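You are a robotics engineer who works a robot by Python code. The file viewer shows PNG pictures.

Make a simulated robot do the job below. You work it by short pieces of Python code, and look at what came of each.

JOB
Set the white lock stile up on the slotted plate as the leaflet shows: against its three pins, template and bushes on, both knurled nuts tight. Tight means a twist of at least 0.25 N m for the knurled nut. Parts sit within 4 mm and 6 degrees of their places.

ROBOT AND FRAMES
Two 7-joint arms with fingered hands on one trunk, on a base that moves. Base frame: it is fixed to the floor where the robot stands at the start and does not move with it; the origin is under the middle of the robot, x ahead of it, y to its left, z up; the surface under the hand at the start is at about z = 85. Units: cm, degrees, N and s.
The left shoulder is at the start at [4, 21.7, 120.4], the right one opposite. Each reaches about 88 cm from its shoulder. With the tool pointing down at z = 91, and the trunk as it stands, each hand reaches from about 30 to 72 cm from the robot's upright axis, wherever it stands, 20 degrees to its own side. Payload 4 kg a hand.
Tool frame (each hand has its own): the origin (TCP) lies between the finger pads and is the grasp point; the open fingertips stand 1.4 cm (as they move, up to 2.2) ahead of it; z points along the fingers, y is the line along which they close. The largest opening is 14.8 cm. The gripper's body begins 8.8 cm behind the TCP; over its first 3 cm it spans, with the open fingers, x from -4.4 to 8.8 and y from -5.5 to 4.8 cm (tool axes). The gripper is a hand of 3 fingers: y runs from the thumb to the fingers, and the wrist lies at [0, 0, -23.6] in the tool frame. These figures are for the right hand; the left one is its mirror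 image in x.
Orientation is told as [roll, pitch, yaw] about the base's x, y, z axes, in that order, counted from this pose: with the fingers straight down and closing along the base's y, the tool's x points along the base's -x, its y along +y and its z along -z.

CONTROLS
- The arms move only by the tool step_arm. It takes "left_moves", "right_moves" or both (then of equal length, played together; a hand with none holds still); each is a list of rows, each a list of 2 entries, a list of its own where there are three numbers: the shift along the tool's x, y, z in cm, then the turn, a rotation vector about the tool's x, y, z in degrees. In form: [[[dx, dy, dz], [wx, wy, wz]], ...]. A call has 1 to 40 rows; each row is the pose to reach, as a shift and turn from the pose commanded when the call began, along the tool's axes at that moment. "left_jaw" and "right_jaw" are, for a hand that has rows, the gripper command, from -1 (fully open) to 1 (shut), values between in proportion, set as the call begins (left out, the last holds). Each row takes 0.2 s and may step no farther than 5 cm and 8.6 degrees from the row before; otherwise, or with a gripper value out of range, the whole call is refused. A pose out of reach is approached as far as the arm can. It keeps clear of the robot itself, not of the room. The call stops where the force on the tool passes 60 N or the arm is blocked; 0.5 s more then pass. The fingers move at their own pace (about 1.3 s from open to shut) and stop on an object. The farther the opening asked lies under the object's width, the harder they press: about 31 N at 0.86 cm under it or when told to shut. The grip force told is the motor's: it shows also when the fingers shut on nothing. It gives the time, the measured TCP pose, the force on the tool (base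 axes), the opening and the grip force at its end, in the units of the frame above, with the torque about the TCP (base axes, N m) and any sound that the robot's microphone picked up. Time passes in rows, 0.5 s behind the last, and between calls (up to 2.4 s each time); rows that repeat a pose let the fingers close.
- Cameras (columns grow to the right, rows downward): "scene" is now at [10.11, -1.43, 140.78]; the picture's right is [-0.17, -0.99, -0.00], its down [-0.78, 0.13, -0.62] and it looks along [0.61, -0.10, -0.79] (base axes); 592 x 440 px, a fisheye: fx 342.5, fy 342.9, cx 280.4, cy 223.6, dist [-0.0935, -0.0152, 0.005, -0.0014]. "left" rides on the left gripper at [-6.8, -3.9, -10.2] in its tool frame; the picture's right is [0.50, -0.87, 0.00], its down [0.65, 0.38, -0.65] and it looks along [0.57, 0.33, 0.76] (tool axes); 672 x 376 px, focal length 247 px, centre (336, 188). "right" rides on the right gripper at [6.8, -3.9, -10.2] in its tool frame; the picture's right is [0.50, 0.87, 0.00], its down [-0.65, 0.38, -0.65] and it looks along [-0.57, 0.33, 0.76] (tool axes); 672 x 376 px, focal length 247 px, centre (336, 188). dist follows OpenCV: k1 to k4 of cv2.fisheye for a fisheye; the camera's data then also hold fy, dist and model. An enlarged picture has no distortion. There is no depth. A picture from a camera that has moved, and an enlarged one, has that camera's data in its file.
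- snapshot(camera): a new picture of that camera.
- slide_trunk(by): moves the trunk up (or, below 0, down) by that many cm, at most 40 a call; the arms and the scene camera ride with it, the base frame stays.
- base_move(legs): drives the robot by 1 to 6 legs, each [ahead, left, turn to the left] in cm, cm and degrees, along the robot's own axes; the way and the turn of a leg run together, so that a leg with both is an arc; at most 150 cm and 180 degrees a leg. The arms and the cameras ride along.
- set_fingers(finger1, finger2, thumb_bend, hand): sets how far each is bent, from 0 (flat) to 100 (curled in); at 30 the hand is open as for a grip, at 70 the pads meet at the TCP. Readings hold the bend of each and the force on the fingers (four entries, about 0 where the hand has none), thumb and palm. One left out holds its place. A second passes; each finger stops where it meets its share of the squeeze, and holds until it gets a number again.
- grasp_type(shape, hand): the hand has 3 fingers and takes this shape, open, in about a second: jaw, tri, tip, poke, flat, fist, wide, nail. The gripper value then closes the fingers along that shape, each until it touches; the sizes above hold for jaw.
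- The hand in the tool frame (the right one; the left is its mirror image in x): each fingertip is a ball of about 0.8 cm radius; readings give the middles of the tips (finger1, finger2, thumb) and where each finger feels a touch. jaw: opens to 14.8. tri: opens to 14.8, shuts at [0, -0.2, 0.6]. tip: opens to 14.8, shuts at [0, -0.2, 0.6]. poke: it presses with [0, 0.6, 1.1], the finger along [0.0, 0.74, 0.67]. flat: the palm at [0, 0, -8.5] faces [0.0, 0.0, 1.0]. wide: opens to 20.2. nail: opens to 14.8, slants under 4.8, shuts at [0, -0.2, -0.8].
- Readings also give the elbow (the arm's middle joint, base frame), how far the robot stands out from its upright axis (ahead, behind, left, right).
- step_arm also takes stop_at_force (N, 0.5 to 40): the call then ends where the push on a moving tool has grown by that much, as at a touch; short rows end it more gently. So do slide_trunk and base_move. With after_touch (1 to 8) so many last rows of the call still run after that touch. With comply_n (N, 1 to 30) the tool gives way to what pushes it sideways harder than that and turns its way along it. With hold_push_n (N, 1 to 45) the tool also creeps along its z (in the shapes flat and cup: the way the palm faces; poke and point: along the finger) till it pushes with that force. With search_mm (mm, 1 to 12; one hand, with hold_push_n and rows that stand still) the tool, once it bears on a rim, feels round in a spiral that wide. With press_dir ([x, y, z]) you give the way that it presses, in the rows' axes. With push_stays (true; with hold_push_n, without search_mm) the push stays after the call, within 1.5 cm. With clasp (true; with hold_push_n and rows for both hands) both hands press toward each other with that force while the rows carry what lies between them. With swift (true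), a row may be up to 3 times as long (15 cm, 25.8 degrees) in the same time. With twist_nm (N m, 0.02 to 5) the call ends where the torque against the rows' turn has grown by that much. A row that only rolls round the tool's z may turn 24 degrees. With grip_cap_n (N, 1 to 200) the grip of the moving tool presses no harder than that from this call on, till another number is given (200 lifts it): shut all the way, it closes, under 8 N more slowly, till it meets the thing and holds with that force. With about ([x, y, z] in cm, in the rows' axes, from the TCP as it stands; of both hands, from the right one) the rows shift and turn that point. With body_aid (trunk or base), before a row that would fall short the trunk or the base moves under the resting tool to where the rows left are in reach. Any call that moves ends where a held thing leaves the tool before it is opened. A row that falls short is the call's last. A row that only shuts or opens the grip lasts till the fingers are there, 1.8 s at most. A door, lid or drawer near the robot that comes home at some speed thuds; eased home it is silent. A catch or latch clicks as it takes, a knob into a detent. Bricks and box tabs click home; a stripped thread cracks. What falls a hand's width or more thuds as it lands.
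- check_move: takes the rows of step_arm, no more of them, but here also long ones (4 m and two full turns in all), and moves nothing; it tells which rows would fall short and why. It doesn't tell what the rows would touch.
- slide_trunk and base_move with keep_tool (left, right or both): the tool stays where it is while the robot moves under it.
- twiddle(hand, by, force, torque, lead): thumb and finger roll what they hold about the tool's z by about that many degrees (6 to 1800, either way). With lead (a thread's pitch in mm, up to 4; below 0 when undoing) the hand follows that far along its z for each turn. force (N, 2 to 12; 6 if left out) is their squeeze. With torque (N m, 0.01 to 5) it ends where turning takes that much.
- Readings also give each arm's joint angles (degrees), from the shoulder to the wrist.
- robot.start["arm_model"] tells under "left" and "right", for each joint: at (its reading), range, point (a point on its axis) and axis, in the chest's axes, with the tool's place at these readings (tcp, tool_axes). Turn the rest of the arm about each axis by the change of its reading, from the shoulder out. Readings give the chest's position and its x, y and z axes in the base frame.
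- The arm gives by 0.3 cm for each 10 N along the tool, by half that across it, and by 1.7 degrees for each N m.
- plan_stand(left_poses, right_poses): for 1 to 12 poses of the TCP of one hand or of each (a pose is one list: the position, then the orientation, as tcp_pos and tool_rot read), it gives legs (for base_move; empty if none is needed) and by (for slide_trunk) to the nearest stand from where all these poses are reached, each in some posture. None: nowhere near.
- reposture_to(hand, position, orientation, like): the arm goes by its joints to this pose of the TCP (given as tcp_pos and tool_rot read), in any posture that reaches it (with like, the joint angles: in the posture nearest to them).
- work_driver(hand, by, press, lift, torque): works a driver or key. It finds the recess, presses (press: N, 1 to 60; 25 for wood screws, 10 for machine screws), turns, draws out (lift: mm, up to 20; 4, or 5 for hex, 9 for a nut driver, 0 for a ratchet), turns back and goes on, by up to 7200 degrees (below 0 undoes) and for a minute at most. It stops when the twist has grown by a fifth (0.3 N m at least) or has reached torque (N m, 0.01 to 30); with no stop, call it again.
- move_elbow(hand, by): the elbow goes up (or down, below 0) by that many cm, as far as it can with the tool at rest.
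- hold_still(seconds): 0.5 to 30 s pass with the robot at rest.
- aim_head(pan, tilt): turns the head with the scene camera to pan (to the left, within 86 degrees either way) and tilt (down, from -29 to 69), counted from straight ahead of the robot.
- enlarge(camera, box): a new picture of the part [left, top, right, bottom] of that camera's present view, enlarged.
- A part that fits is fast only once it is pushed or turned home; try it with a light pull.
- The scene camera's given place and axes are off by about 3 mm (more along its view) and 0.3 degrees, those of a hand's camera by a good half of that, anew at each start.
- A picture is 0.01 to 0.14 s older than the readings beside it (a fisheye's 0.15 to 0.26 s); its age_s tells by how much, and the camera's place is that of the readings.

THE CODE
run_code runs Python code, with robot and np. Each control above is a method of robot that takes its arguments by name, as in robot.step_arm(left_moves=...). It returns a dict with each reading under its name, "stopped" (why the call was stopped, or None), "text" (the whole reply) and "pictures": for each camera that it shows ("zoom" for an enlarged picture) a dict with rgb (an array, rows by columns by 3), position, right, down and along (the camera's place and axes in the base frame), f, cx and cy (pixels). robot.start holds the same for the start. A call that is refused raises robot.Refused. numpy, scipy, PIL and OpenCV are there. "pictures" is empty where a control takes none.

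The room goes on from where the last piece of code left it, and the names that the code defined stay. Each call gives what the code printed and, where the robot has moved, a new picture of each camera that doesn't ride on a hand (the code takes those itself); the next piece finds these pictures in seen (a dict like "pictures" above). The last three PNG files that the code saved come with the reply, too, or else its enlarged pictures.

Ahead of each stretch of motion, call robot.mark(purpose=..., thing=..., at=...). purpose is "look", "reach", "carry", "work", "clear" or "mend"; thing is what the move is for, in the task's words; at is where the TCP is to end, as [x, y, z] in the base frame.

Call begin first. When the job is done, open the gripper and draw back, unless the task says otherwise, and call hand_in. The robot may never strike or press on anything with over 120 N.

Request:
begin()

```text
The code runs in /workdir/runs/start0.
t: 0.0
left_tcp_pos: [56.65, 8.5, 109.57]
left_tool_rot: [0.0, 0.0, 0.2]
left_ft_force: [0.7, 0.3, -0.2]
left_wrist_torque: [-0.01, 0.0, -0.01]
left_finger_gap: 14.78
left_grip_force: 0.0
left_shape: jaw
left_bend: [30.0, 30.0, 30.0]
left_finger forces: [0.1, 0.0, 0.0, 0.0, 0.0, 0.0]
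left_fingertips: [[-7.08, 4.02, 0.65], [7.02, 4.04, 0.64], [-0.01, -8.19, 0.59]]
left_joint angles: [103.8, 17.8, -89.5, 73.9, -120.3, 121.2, -74.5]
left_elbow: [38.98, 29.87, 129.12]
right_tcp_pos: [43.6, -32.98, 110.59]
right_tool_rot: [0.1, 0.1, 0.0]
right_ft_force: [-0.1, -0.4, 0.8]
right_wrist_torque: [-0.02, 0.0, 0.0]
right_finger_gap: 14.81
right_grip_force: 0.0
right_shape: jaw
right_bend: [30.0, 30.0, 30.0]
right_finger forces: [0.1, 0.0, 0.0, 0.0, 0.0, 0.0]
right_fingertips: [[7.14, 4.14, 0.56], [-7.15, 4.06, 0.54], [0.01, -8.27, 0.56]]
right_joint angles: [102.4, 59.5, -79.9, 108.6, -128.8, 137.0, 89.8]
right_elbow: [24.78, -51.65, 125.74]
trunk travel left (down, up): [-37.5, 13.1]
robot x, y, heading: [-0.05, 0.03, 0.0]
stands out: [66.2, 27.6, 36.5, 59.0]
chest position: [0.63, -0.21, 120.34]
chest axes: [[1.0, 0.0, -0.0047], [0.0, 1.0, 0.0012], [0.0047, -0.0012, 1.0]]
head pan, tilt: [-9.6, 51.6]
at 0 s; pictures: scene
```

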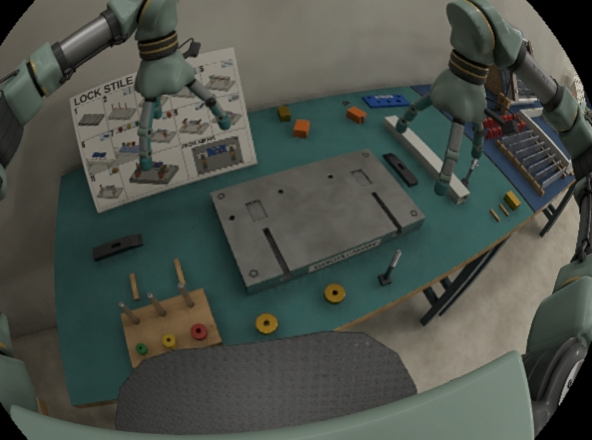

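```python
from PIL import Image
import os
print(os.getcwd())
print(robot.start.keys())
print(robot.start['pictures'].keys())
r=robot.enlarge(camera="scene", box=[60,40,270,220])
z=r['pictures']['zoom']
print({k:v for k,v in z.items() if k!='rgb'}, z['rgb'].shape)
Image.fromarray(z['rgb']).save('a.png')
r=robot.snapshot(camera="left")
print(r['pictures'].keys())
Image.fromarray(r['pictures']['left']['rgb']).save('b.png')
r=robot.snapshot(camera="right")
Image.fromarray(r['pictures']['right']['rgb']).save('c.png')
```

```text
/workdir/runs/start0
dict_keys(['stopped', 'text', 't', 'left_tcp_pos', 'left_tool_rot', 'left_ft_force', 'left_wrist_torque', 'left_finger_gap', 'left_grip_force', 'left_shape', 'left_bend', 'left_finger forces', 'left_fingertips', 'left_joint angles', 'left_elbow', 'right_tcp_pos', 'right_tool_rot', 'right_ft_force', 'right_wrist_torque', 'right_finger_gap', 'right_grip_force', 'right_shape', 'right_bend', 'right_finger forces', 'right_fingertips', 'right_joint angles', 'right_elbow', 'trunk travel left (down, up)', 'robot x, y, heading', 'stands out', 'chest position', 'chest axes', 'head pan, tilt', 'pictures', 'arm_model'])
dict_keys(['scene', 'right', 'left'])
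{'position': array([ 10.11,  -1.43, 140.78]), 'right': array([-1.667e-01, -9.860e-01, -4.000e-04]), 'down': array([-0.7754,  0.1314, -0.6177]), 'along': array([ 0.6091, -0.1026, -0.7864]), 'f': 608.6, 'cx': 610.3, 'cy': 553.1, 'age_s': 0.205} (592, 592, 3)
dict_keys(['left'])
at 0 s; pictures: a.png, b.png, c.png
```

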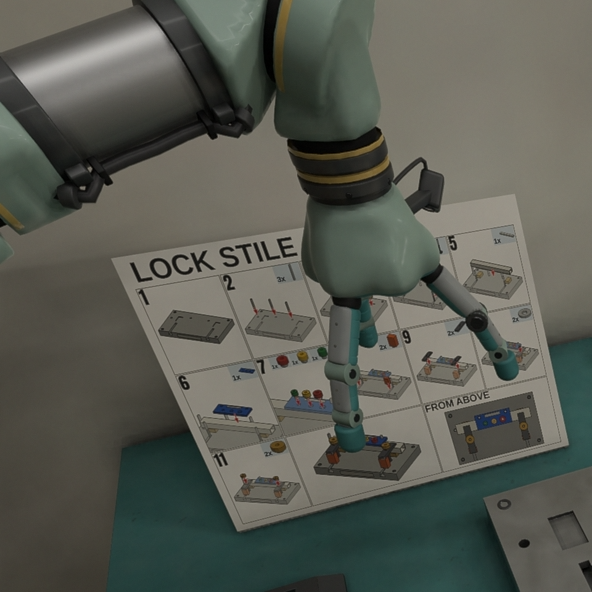

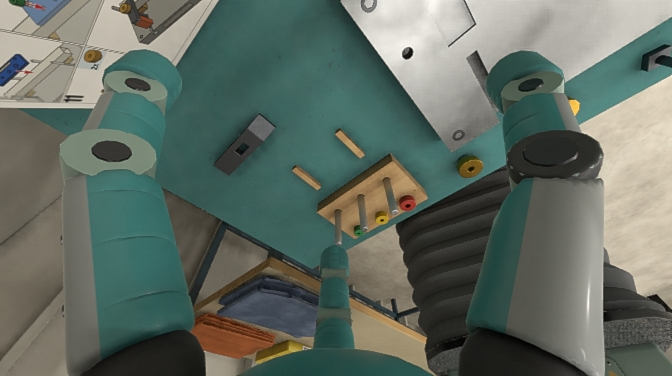

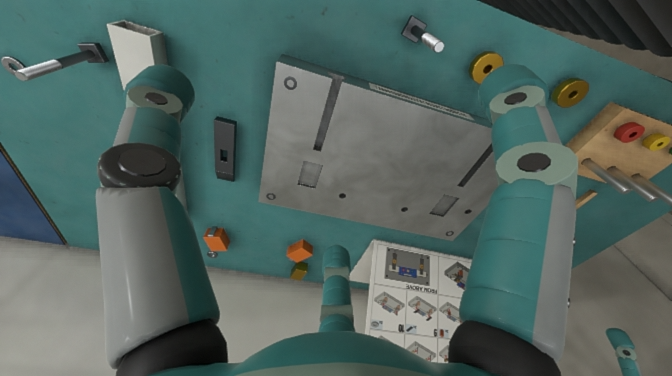

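```python
def zoom(cam, box, name=None, scale=1):
    r=robot.enlarge(camera=cam, box=[int(b) for b in box])
    z=r['pictures']['zoom']
    if name:
        im=Image.fromarray(z['rgb'])
        if scale!=1: im=im.resize((int(im.width*scale),int(im.height*scale)),Image.LANCZOS)
        im.save(name)
    return z
z=zoom("scene",[70,75,160,165],'a.png',1.7)
z=zoom("scene",[80,125,170,215],'b.png',1.7)
z=zoom("scene",[165,50,255,140],'c.png',1.7)
print(z['rgb'].shape)
```

```text
(592, 592, 3)
at 0 s; pictures: a.png, b.png, c.png
```

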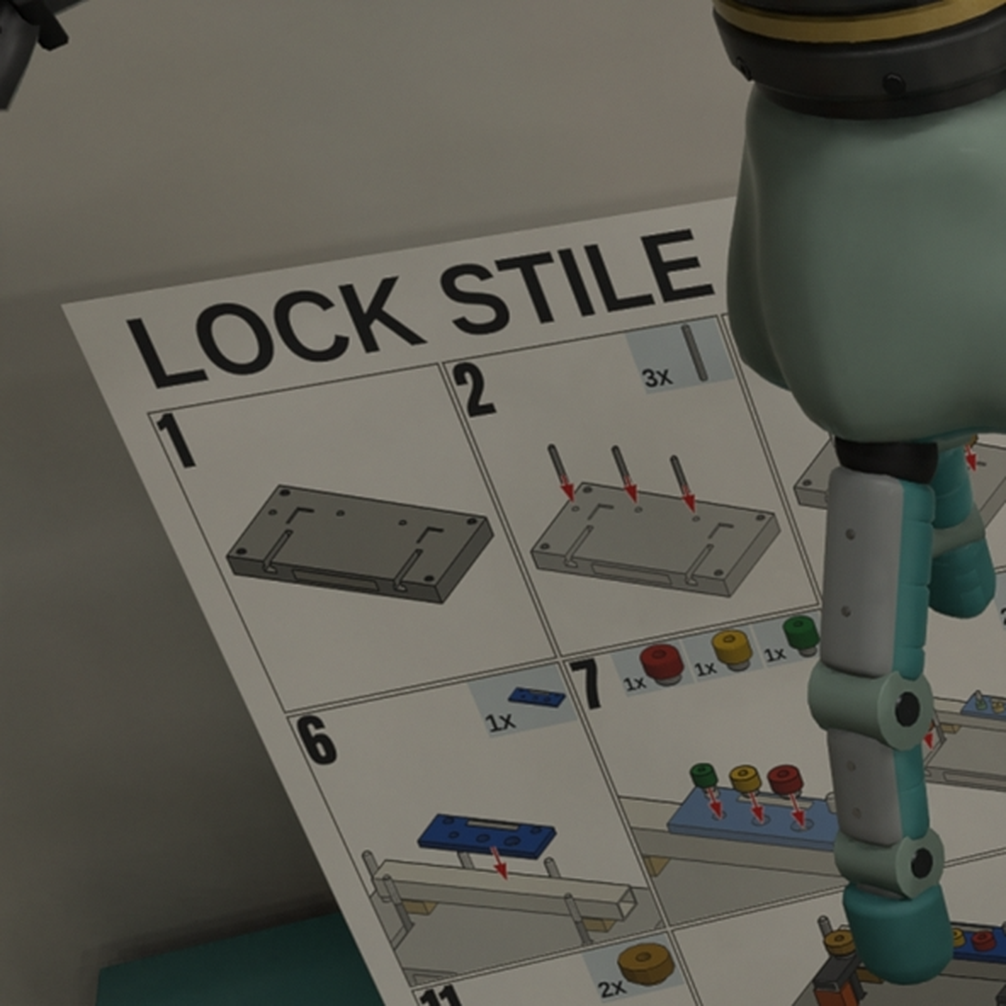

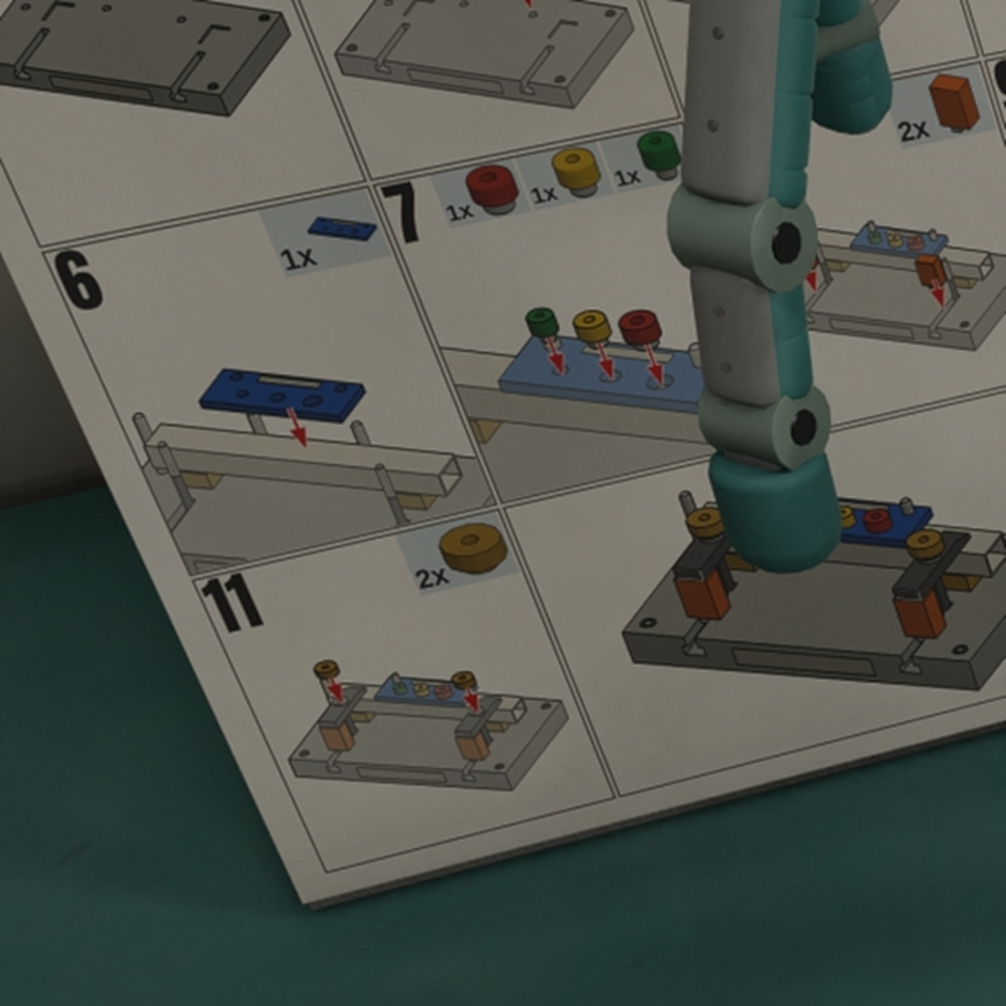

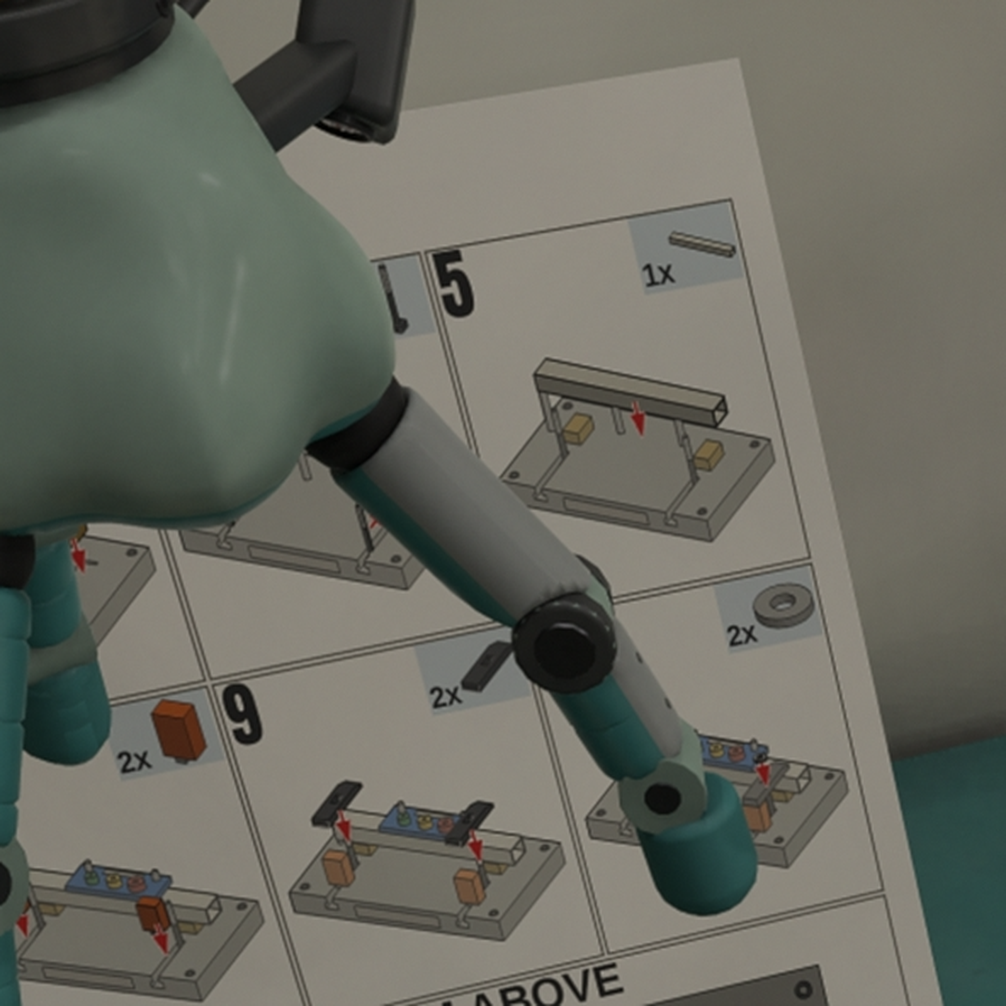

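```python
z=zoom("scene",[180,115,260,195],'a.png',1.7)
z=zoom("scene",[120,110,210,200],'b.png',1.7)
z=zoom("right",[360,235,480,376],None)
Image.fromarray(z['rgb']).rotate(180).resize((z['rgb'].shape[1]*3//2,z['rgb'].shape[0]*3//2),Image.LANCZOS).save('c.png')
print(z['rgb'].shape)
```

```text
(376, 672, 3)
at 0 s; pictures: a.png, b.png, c.png
```

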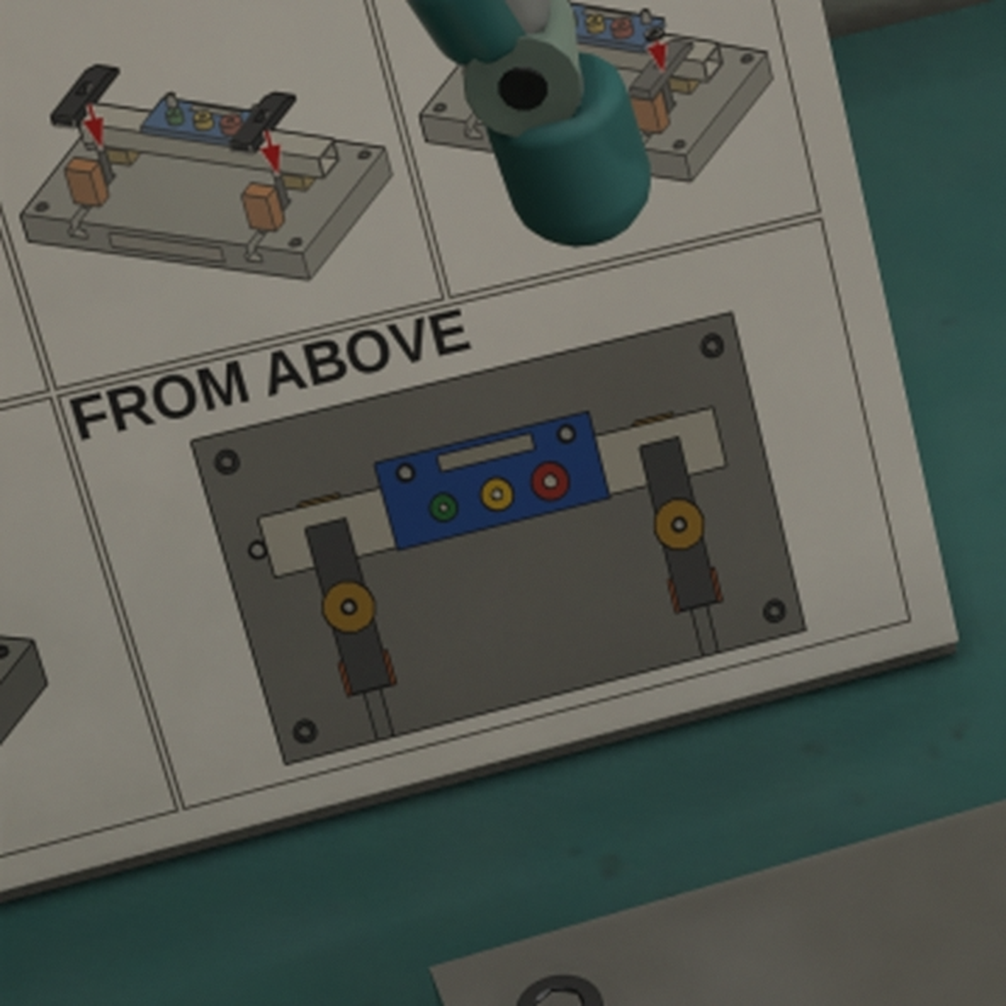

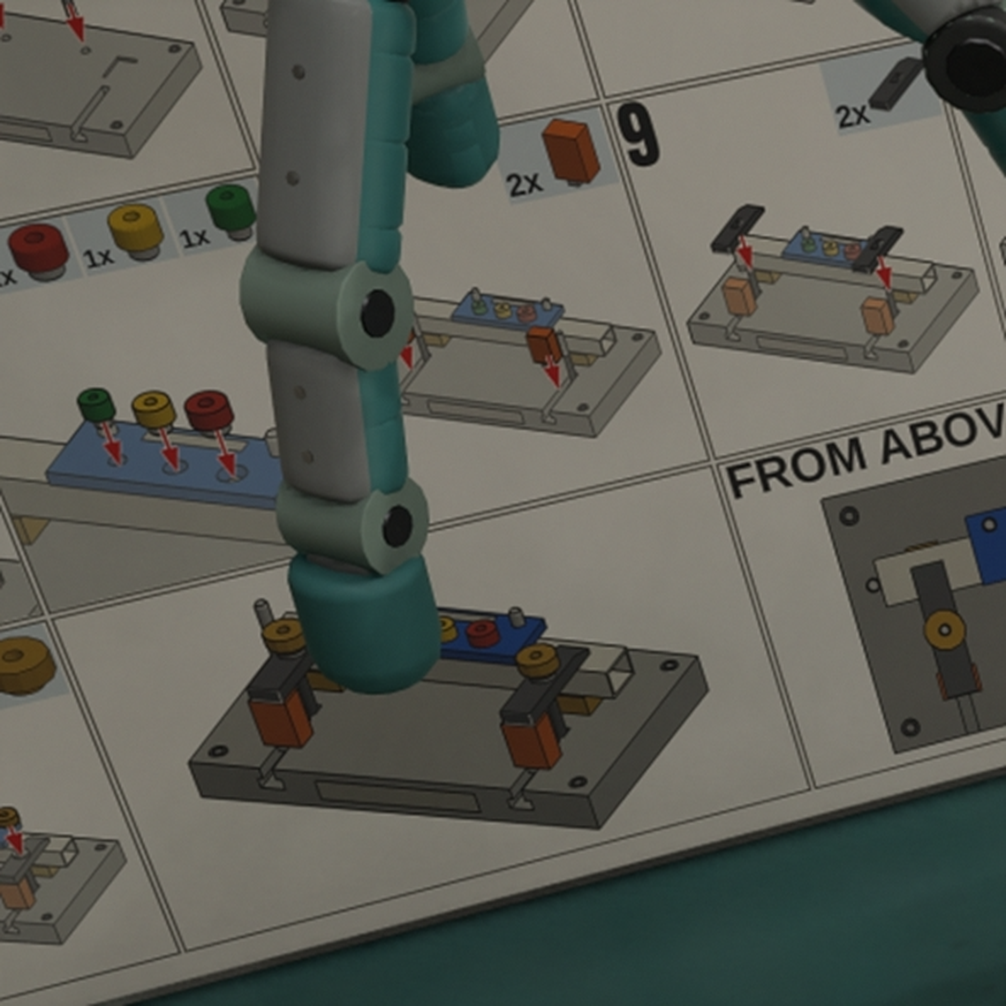

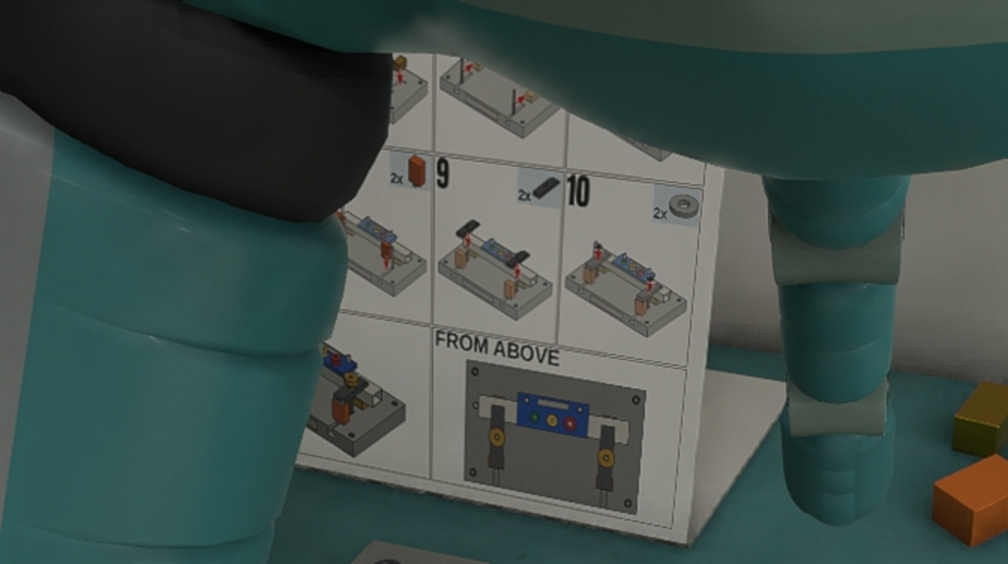

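```python
z=zoom("scene",[80,220,240,380],'a.png',1.7)
z=zoom("scene",[200,130,440,350],'b.png',1.7)
z=zoom("scene",[260,70,420,200],'c.png',1.7)
```

```text
at 0 s; pictures: a.png, b.png, c.png
```

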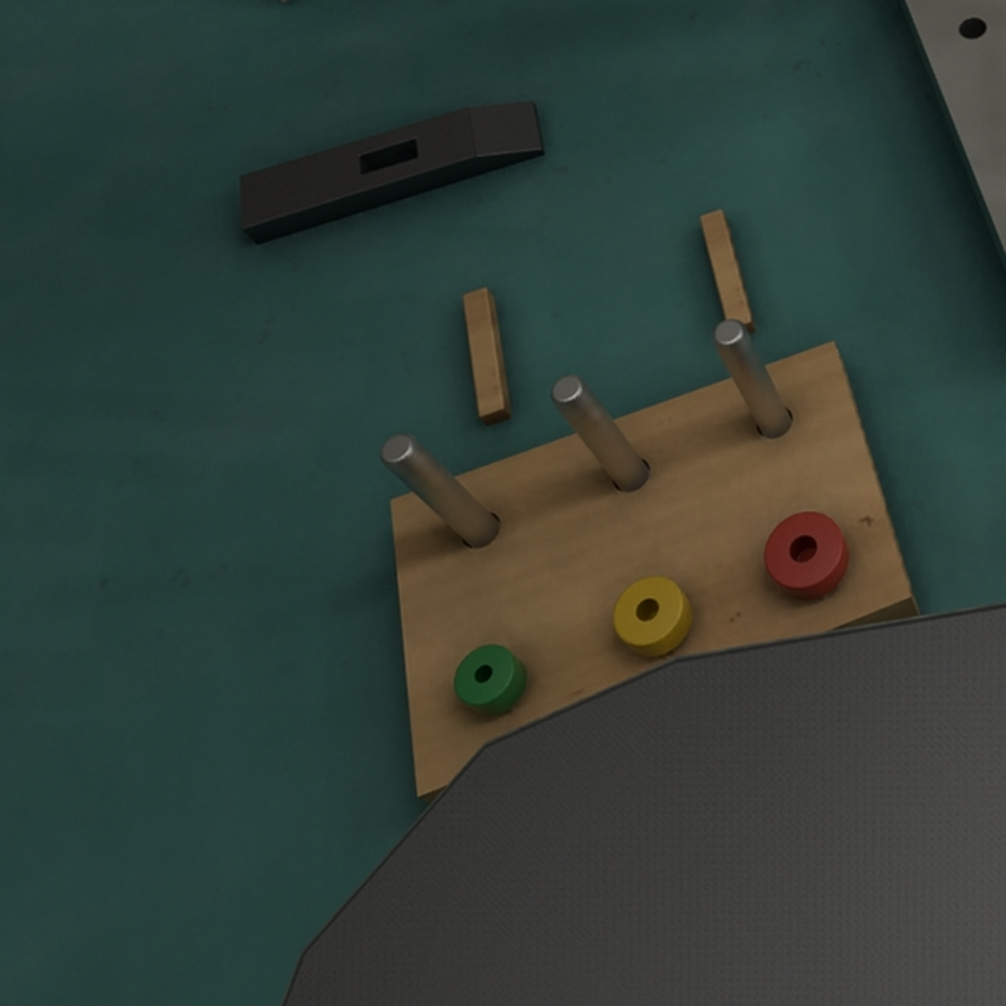

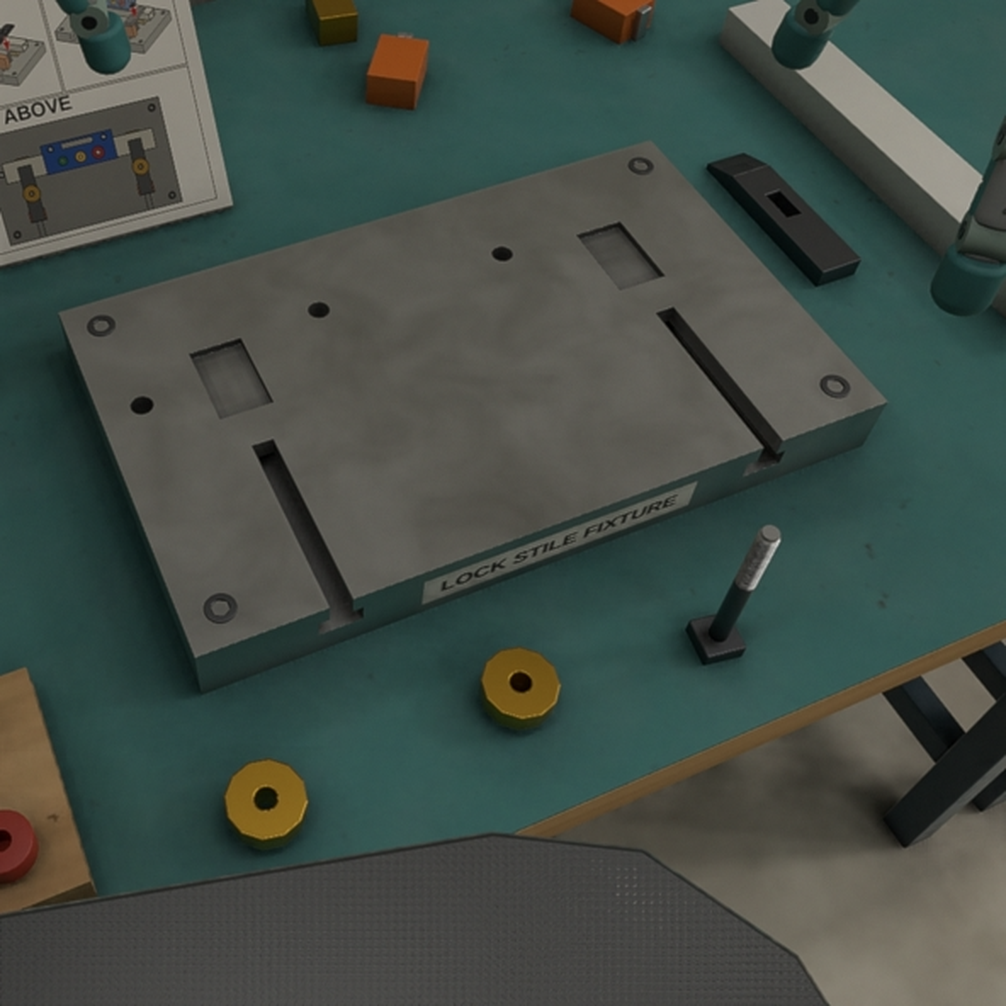

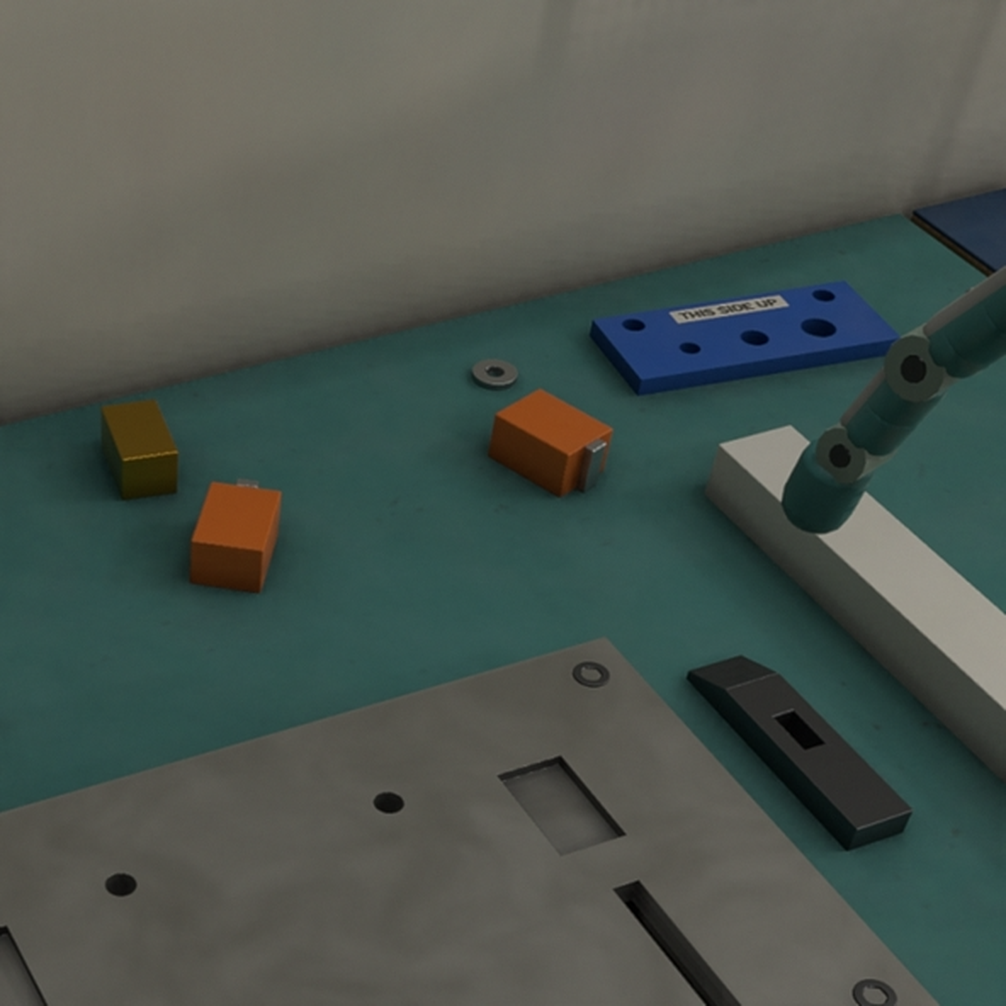

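```python
z=zoom("scene",[380,90,540,250],'a.png',1.7)
z=zoom("right",[0,0,250,140],'b.png',1.7)
z=zoom("right",[170,170,370,290],'c.png',1.7)
import json
print(json.dumps(robot.start['arm_model'],default=lambda o:o.tolist()))
for k,v in robot.start['pictures'].items():
    print(k,{a:b for a,b in v.items() if a!='rgb'})
```

```text
{"left": {"at": [103.81, 17.81, -89.54, 73.85, -120.3, 121.15, -74.52], "range": [[-66.0, 170.0], [-23.0, 147.0], [-147.0, 147.0], [2.0, 144.0], [-164.0, 164.0], [-164.0, 164.0], [-172.0, 172.0]], "point": [[3.43, 14.79, 0.08], [3.43, 21.8, 0.07], [13.55, 25.16, 2.61], [38.05, 30.12, 8.77], [45.27, 24.43, 10.65], [55.46, 8.76, 13.38], [55.51, 8.75, 7.88]], "axis": [[0.0, -1.0, 0.0012], [-0.2433, 0.0012, 0.9699], [-0.9235, -0.3061, -0.2313], [0.2457, -0.0088, -0.9693], [-0.5398, 0.8293, -0.1444], [0.2246, 0.8364, 0.5], [-0.0085, 0.0025, 1.0]], "slides": [false, false, false, false, false, false, false], "tcp": [55.66, 8.71, -10.19], "tool_axes": [[-1.0, -0.0026, -0.0085], [-0.0026, 1.0, -0.0025], [0.0085, -0.0025, -1.0]]}, "right": {"at": [102.42, 59.54, -79.9, 108.58, -128.85, 137.01, 89.79], "range": [[-66.0, 170.0], [-23.0, 147.0], [-147.0, 147.0], [2.0, 144.0], [-164.0, 164.0], [-164.0, 164.0], [-172.0, 172.0]], "point": [[3.43, -14.49, 0.12], [3.43, -21.51, 0.13], [8.85, -30.95, 1.36], [23.87, -51.48, 5.3], [31.28, -46.81, 8.65], [42.44, -32.68, 14.37], [42.49, -32.69, 8.87]], "axis": [[0.0, -1.0, 0.0012], [0.2197, -0.0012, -0.9756], [0.4945, -0.8619, 0.1124], [-0.3637, -0.0877, 0.9274], [0.5907, 0.7481, 0.3024], [0.0072, 0.8654, -0.501], [0.0083, -0.001, -1.0]], "slides": [false, false, false, false, false, false, false], "tcp": [42.64, -32.7, -9.2], "tool_axes": [[-1.0, -0.0001, -0.0083], [-0.0001, 1.0, -0.001], [0.0083, -0.001, -1.0]]}}
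scene {'position': array([ 10.11,  -1.43, 140.78]), 'right': array([-1.667e-01, -9.860e-01, -4.000e-04]), 'down': array([-0.7754,  0.1314, -0.6177]), 'along': array([ 0.6091, -0.1026, -0.7864]), 'f': 342.5, 'cx': 280.4, 'cy': 223.6, 'fy': 342.9, 'dist': array([-0.0935, -0.0152,  0.005 , -0.0014]), 'model': 'fisheye', 'age_s': 0.205}
right {'position': array([ 36.96, -36.99, 120.88]), 'right': array([-0.5004,  0.8658,  0.0032]), 'down': array([0.6567, 0.3772, 0.6531]), 'along': array([ 0.5642,  0.3289, -0.7573]), 'f': 246.8, 'cx': 336.0, 'cy': 188.0, 'age_s': 0.034}
left {'position': array([ 63.59,   4.49, 119.75]), 'right': array([-0.4972, -0.8676,  0.0015]), 'down': array([-0.6549,  0.3765,  0.6552]), 'along': array([-0.5691,  0.3248, -0.7555]), 'f': 246.8, 'cx': 336.0, 'cy': 188.0, 'age_s': 0.048}
at 0 s; pictures: a.png, b.png, c.png
```

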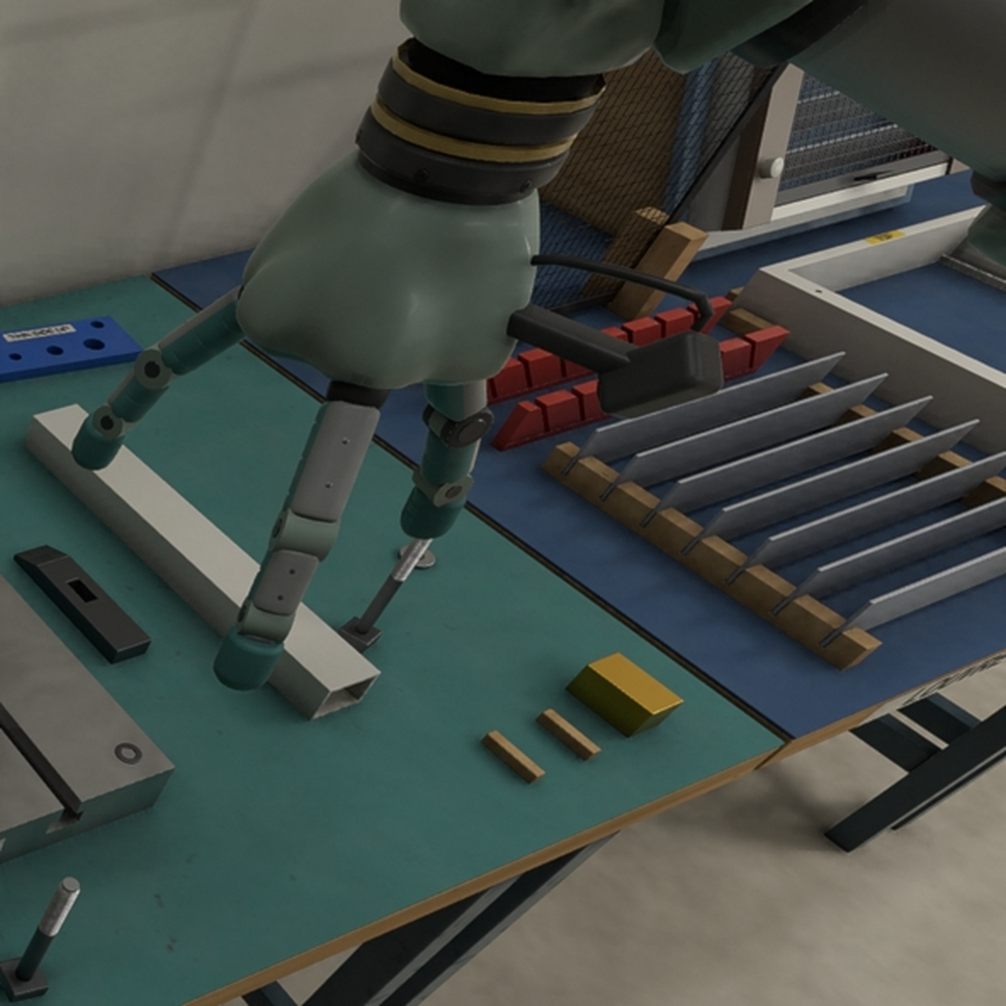

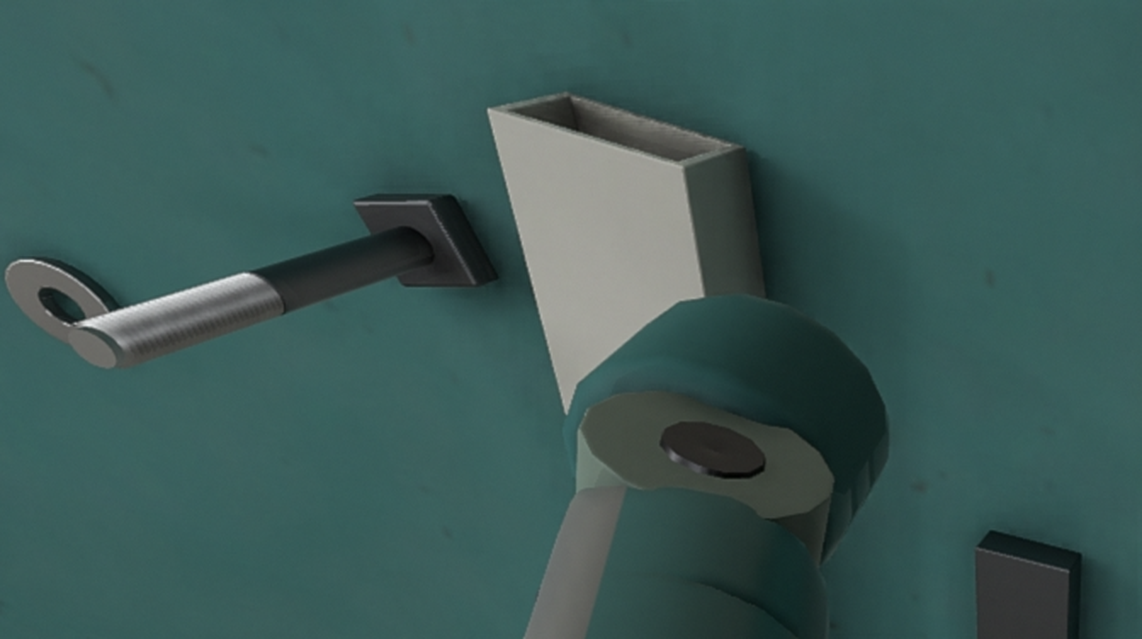

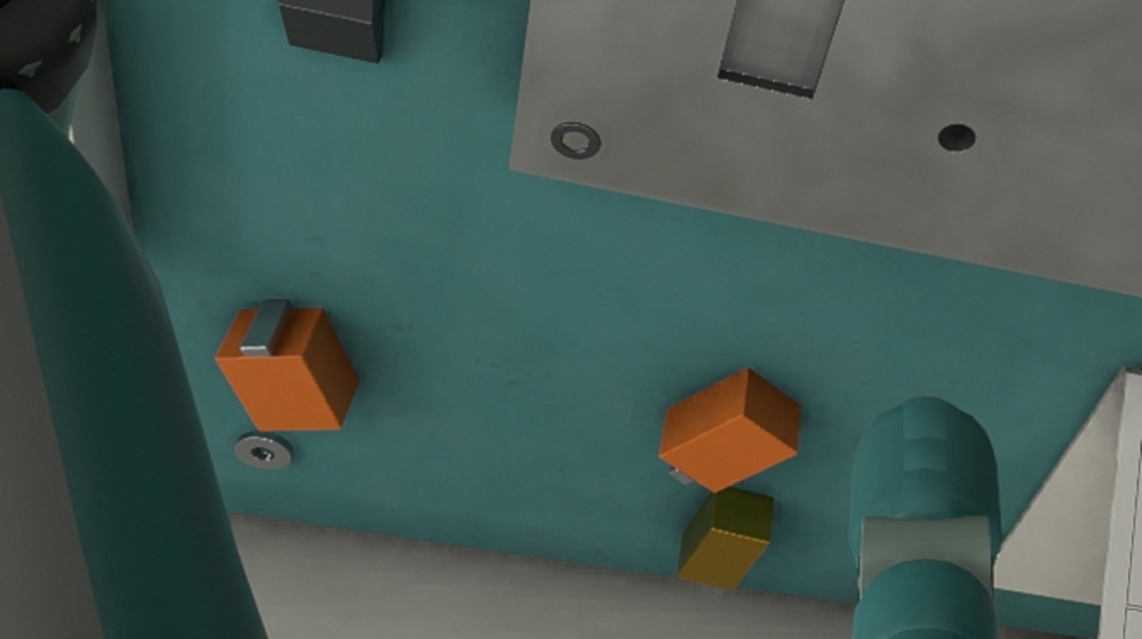

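```python
import cv2
from scipy.spatial.transform import Rotation as Rot
from scipy.optimize import least_squares
from PIL import ImageDraw
np.set_printoptions(precision=3,suppress=True,linewidth=150)
def camR(p):
    R=np.array([p['right'],p['down'],p['along']],float)
    u,s,vt=np.linalg.svd(R); return u@vt
def proj(p,X):
    X=np.atleast_2d(np.array(X,float))
    c=(X-np.array(p['position']))@camR(p).T
    x=c[:,0]/c[:,2]; y=c[:,1]/c[:,2]
    if p.get('model')=='fisheye':
        r=np.hypot(x,y)+1e-12; th=np.arctan(r); k=p['dist']
        thd=th*(1+k[0]*th**2+k[1]*th**4+k[2]*th**6+k[3]*th**8)
        return np.stack([p['f']*x*thd/r+p['cx'],p['fy']*y*thd/r+p['cy']],1)
    return np.stack([p['f']*x+p['cx'],p['f']*y+p['cy']],1)
def ray(p,uv):
    if p.get('model')=='fisheye':
        K=np.array([[p['f'],0,p['cx']],[0,p['fy'],p['cy']],[0,0,1]])
        x,y=cv2.fisheye.undistortPoints(np.array([[uv]],float),K,np.array(p['dist'],float))[0,0]
    else:
        x=(uv[0]-p['cx'])/p['f']; y=(uv[1]-p['cy'])/p['f']
    d=camR(p).T@np.array([x,y,1.]); return np.array(p['position'],float),d/np.linalg.norm(d)
def onz(p,uv,z):
    o,d=ray(p,uv); return o+d*(z-o[2])/d[2]
def tri(obs):
    A=np.zeros((3,3));b=np.zeros(3);rs=[]
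    for p,uv in obs:
        o,d=ray(p,uv);M=np.eye(3)-np.outer(d,d);A+=M;b+=M@o;rs.append((o,M))
    X=np.linalg.solve(A,b)
    return X,[round(float(np.linalg.norm(M@(X-o))),3) for o,M in rs]
def zoom(cam, box, name=None, scale=1):
    r=robot.enlarge(camera=cam, box=[int(b) for b in box])
    z=r['pictures']['zoom']
    if name:
        im=Image.fromarray(z['rgb'])
        if scale!=1: im=im.resize((int(im.width*scale),int(im.height*scale)),Image.LANCZOS)
        im.save(name)
    return z
def snap(cam,name=None,scale=1):
    z=robot.snapshot(camera=cam)['pictures'][cam]
    if name:
        im=Image.fromarray(z['rgb'])
        if scale!=1: im=im.resize((int(im.width*scale),int(im.height*scale)),Image.LANCZOS)
        im.save(name)
    return z
def ortho(p,xr,yr,z,ppc=20,name=None,grid=5,gain=1.0):
    # top view: up = +x, left = +y
    H=int((xr[1]-xr[0])*ppc);W=int((yr[1]-yr[0])*ppc)
    xs=xr[1]-(np.arange(H)+.5)/ppc; ys=yr[1]-(np.arange(W)+.5)/ppc
    X,Y=np.meshgrid(xs,ys,indexing='ij')
    uv=proj(p,np.stack([X.ravel(),Y.ravel(),np.full(X.size,z)],1)).astype(np.float32)
    im=cv2.remap(p['rgb'],uv[:,0].reshape(H,W)-.5,uv[:,1].reshape(H,W)-.5,cv2.INTER_CUBIC)
    im=np.clip(im*gain,0,255).astype(np.uint8)
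    I=Image.fromarray(im)
    if grid:
        d=ImageDraw.Draw(I,'RGBA')
        for x in np.arange(np.ceil(xr[0]/grid)*grid,xr[1],grid):
            v=(xr[1]-x)*ppc; d.line([(0,v),(W,v)],fill=(255,255,0,60)); d.text((2,v),"%g"%x,fill=(255,255,0,255))
        for y in np.arange(np.ceil(yr[0]/grid)*grid,yr[1],grid):
            u=(yr[1]-y)*ppc; d.line([(u,0),(u,H)],fill=(255,255,0,60)); d.text((u+2,2),"%g"%y,fill=(255,255,0,255))
    if name: I.save(name)
    return I
S0=robot.start['pictures']['scene'];L0=robot.start['pictures']['left'];R0=robot.start['pictures']['right']
zs=zoom("scene",[200,130,440,350])
k=1006/592
zr=zoom("right",[245,45,505,250],'a.png',1.7)
zl=zoom("left",[335,0,505,160],'b.png',1.7)
print(zr['rgb'].shape,zl['rgb'].shape)
ortho(S0,(10,90),(-65,45),85,10,'c.png',gain=1.5)
```

```text
(376, 672, 3) (376, 672, 3)
at 0 s; pictures: a.png, b.png, c.png
```

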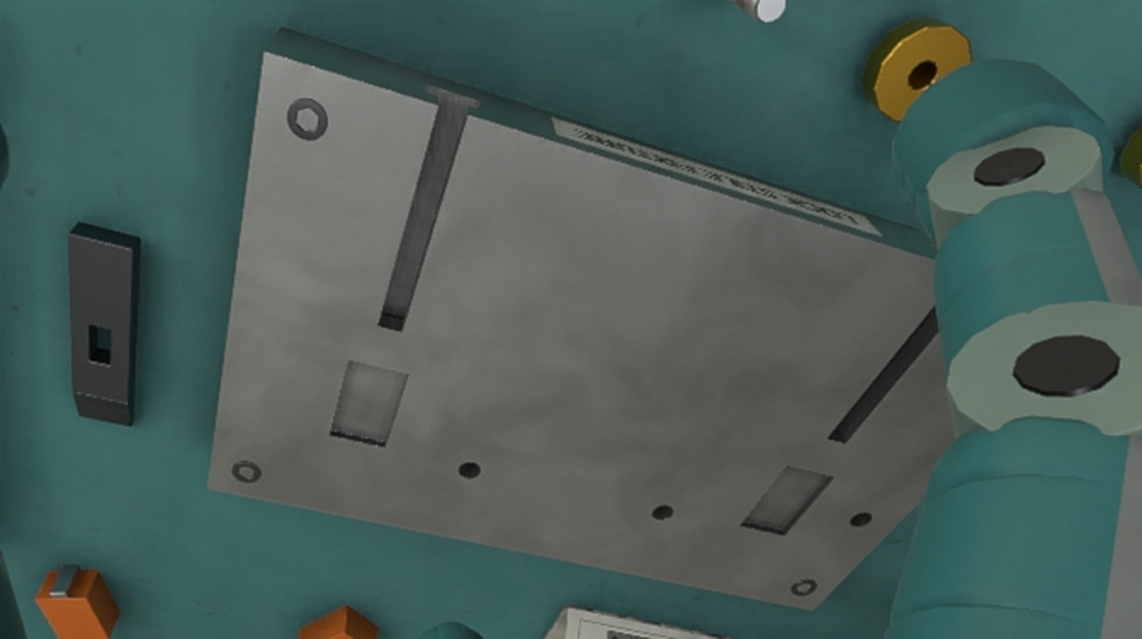

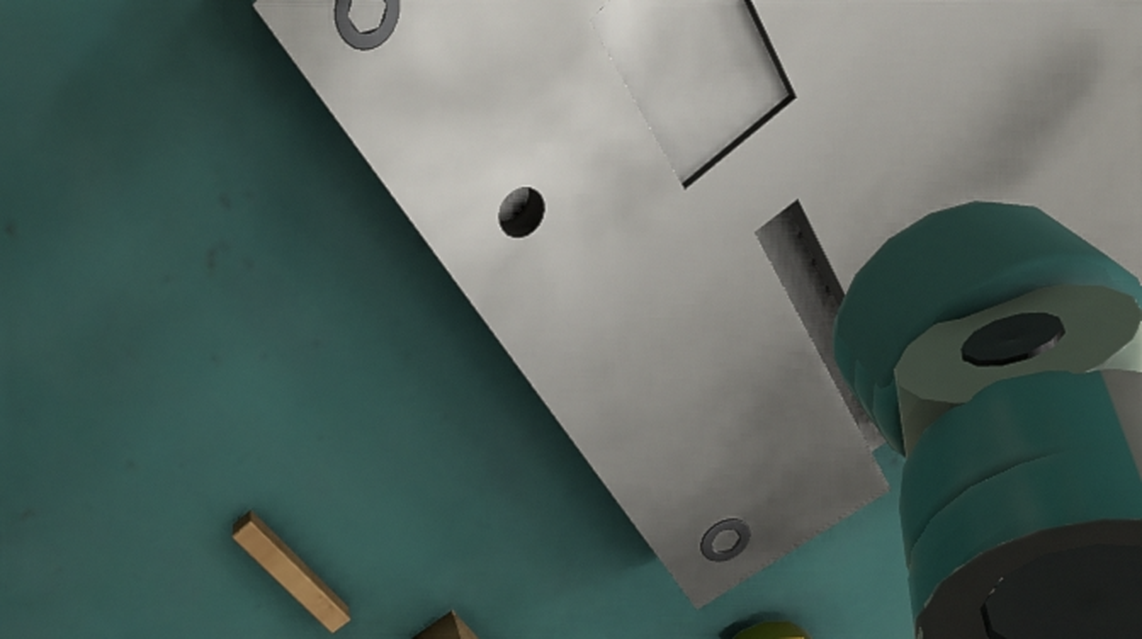

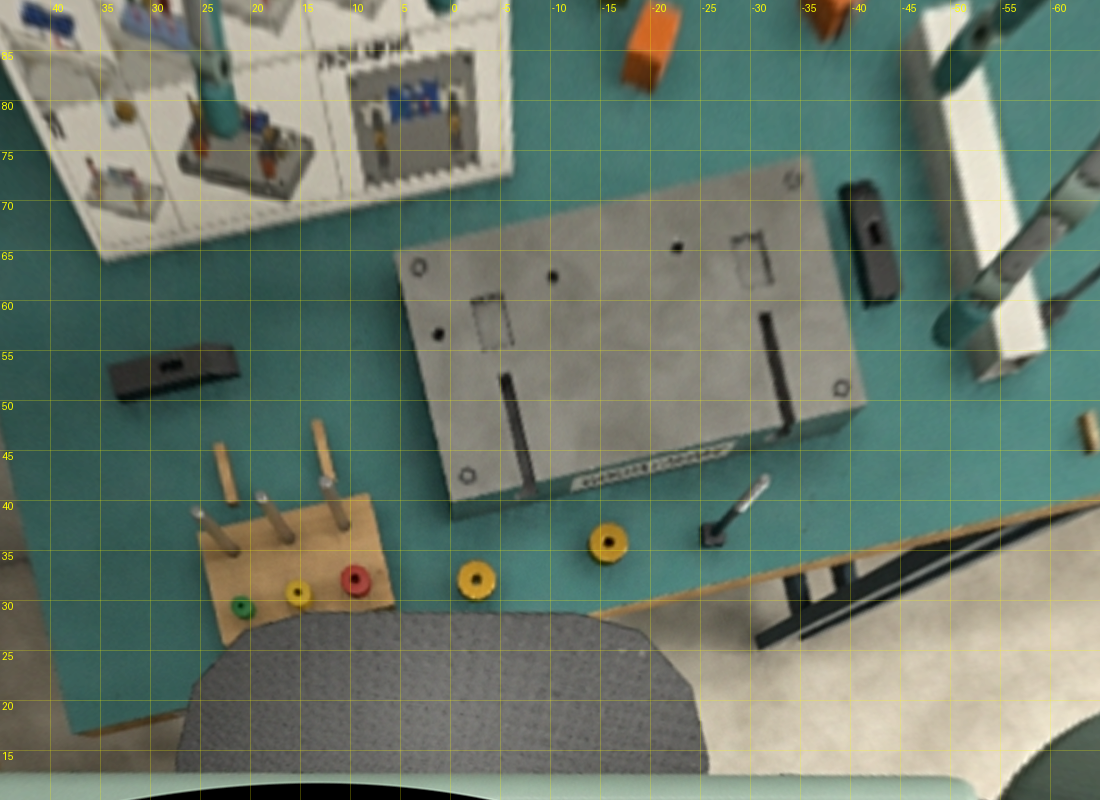

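```python
k=1.6994
def q(u,v): return (u/k,v/k)
pts={
'h1':[(zs,q(142,405)),(zr,q(861,520)),(zl,q(521.5,212))],
'h2':[(zs,q(318.5,310)),(zr,q(662.5,512.5))],
'h3':[(zs,q(502,254)),(zr,q(469.5,470))],
'sFL':[(zs,q(101,326)),(zr,q(804,587.5)),(zl,q(367,13))],
'sFR':[(zs,q(641,166)),(zr,q(246.5,471.5))],
'sNL':[(zs,q(220,608)),(zl,q(725.5,540))],
'sNR':[(zs,q(835,386)),(zr,q(307.5,119))],
'cFL':[(zs,q(59,312)),(zr,q(815,610)),(zl,q(253,6))],
'cFR':[(zs,q(652,141)),(zr,q(208,488))],
'cNR':[(zs,q(887,403)),(zr,q(264,51))],
'cNRb':[(zs,q(862,446)),(zr,q(281,27))],
'cNL':[(zs,q(195,657)),(zl,q(698,609))],
}
for n,o in pts.items():
    print(n,*tri(o))
```

```text
h1 [53.526  0.931 88.854] [0.222, 0.249, 0.233]
h2 [58.776 -9.67  88.926] [0.188, 0.188]
h3 [ 61.558 -21.303  88.866] [0.206, 0.206]
sFL [59.777  2.798 88.843] [0.253, 0.258, 0.24]
sFR [ 67.832 -32.132  88.92 ] [0.22, 0.22]
sNL [40.178 -1.881 88.778] [0.102, 0.102]
sNR [ 48.626 -36.775  88.54 ] [0.139, 0.139]
cFL [61.234  5.197 88.848] [0.255, 0.331, 0.318]
cFR [ 70.004 -33.6    89.025] [0.243, 0.243]
cNR [ 47.213 -39.249  88.254] [0.143, 0.143]
cNRb [ 47.211 -39.225  84.356] [0.141, 0.141]
cNL [37.768 -0.403 88.801] [0.081, 0.081]
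at 0 s; pictures: none, as the robot has not moved
```

```python
ortho(S0,(10,115),(-90,45),85,8,'a.png',gain=1.5)
z1=zoom("scene",[265,80,345,160]); z2=zoom("scene",[335,75,415,155])
Image.fromarray(z1['rgb']).resize((1184,1184),Image.LANCZOS).save('b.png')
Image.fromarray(z2['rgb']).resize((1184,1184),Image.LANCZOS).save('c.png')
```

```text
at 0 s; pictures: a.png, b.png, c.png
```

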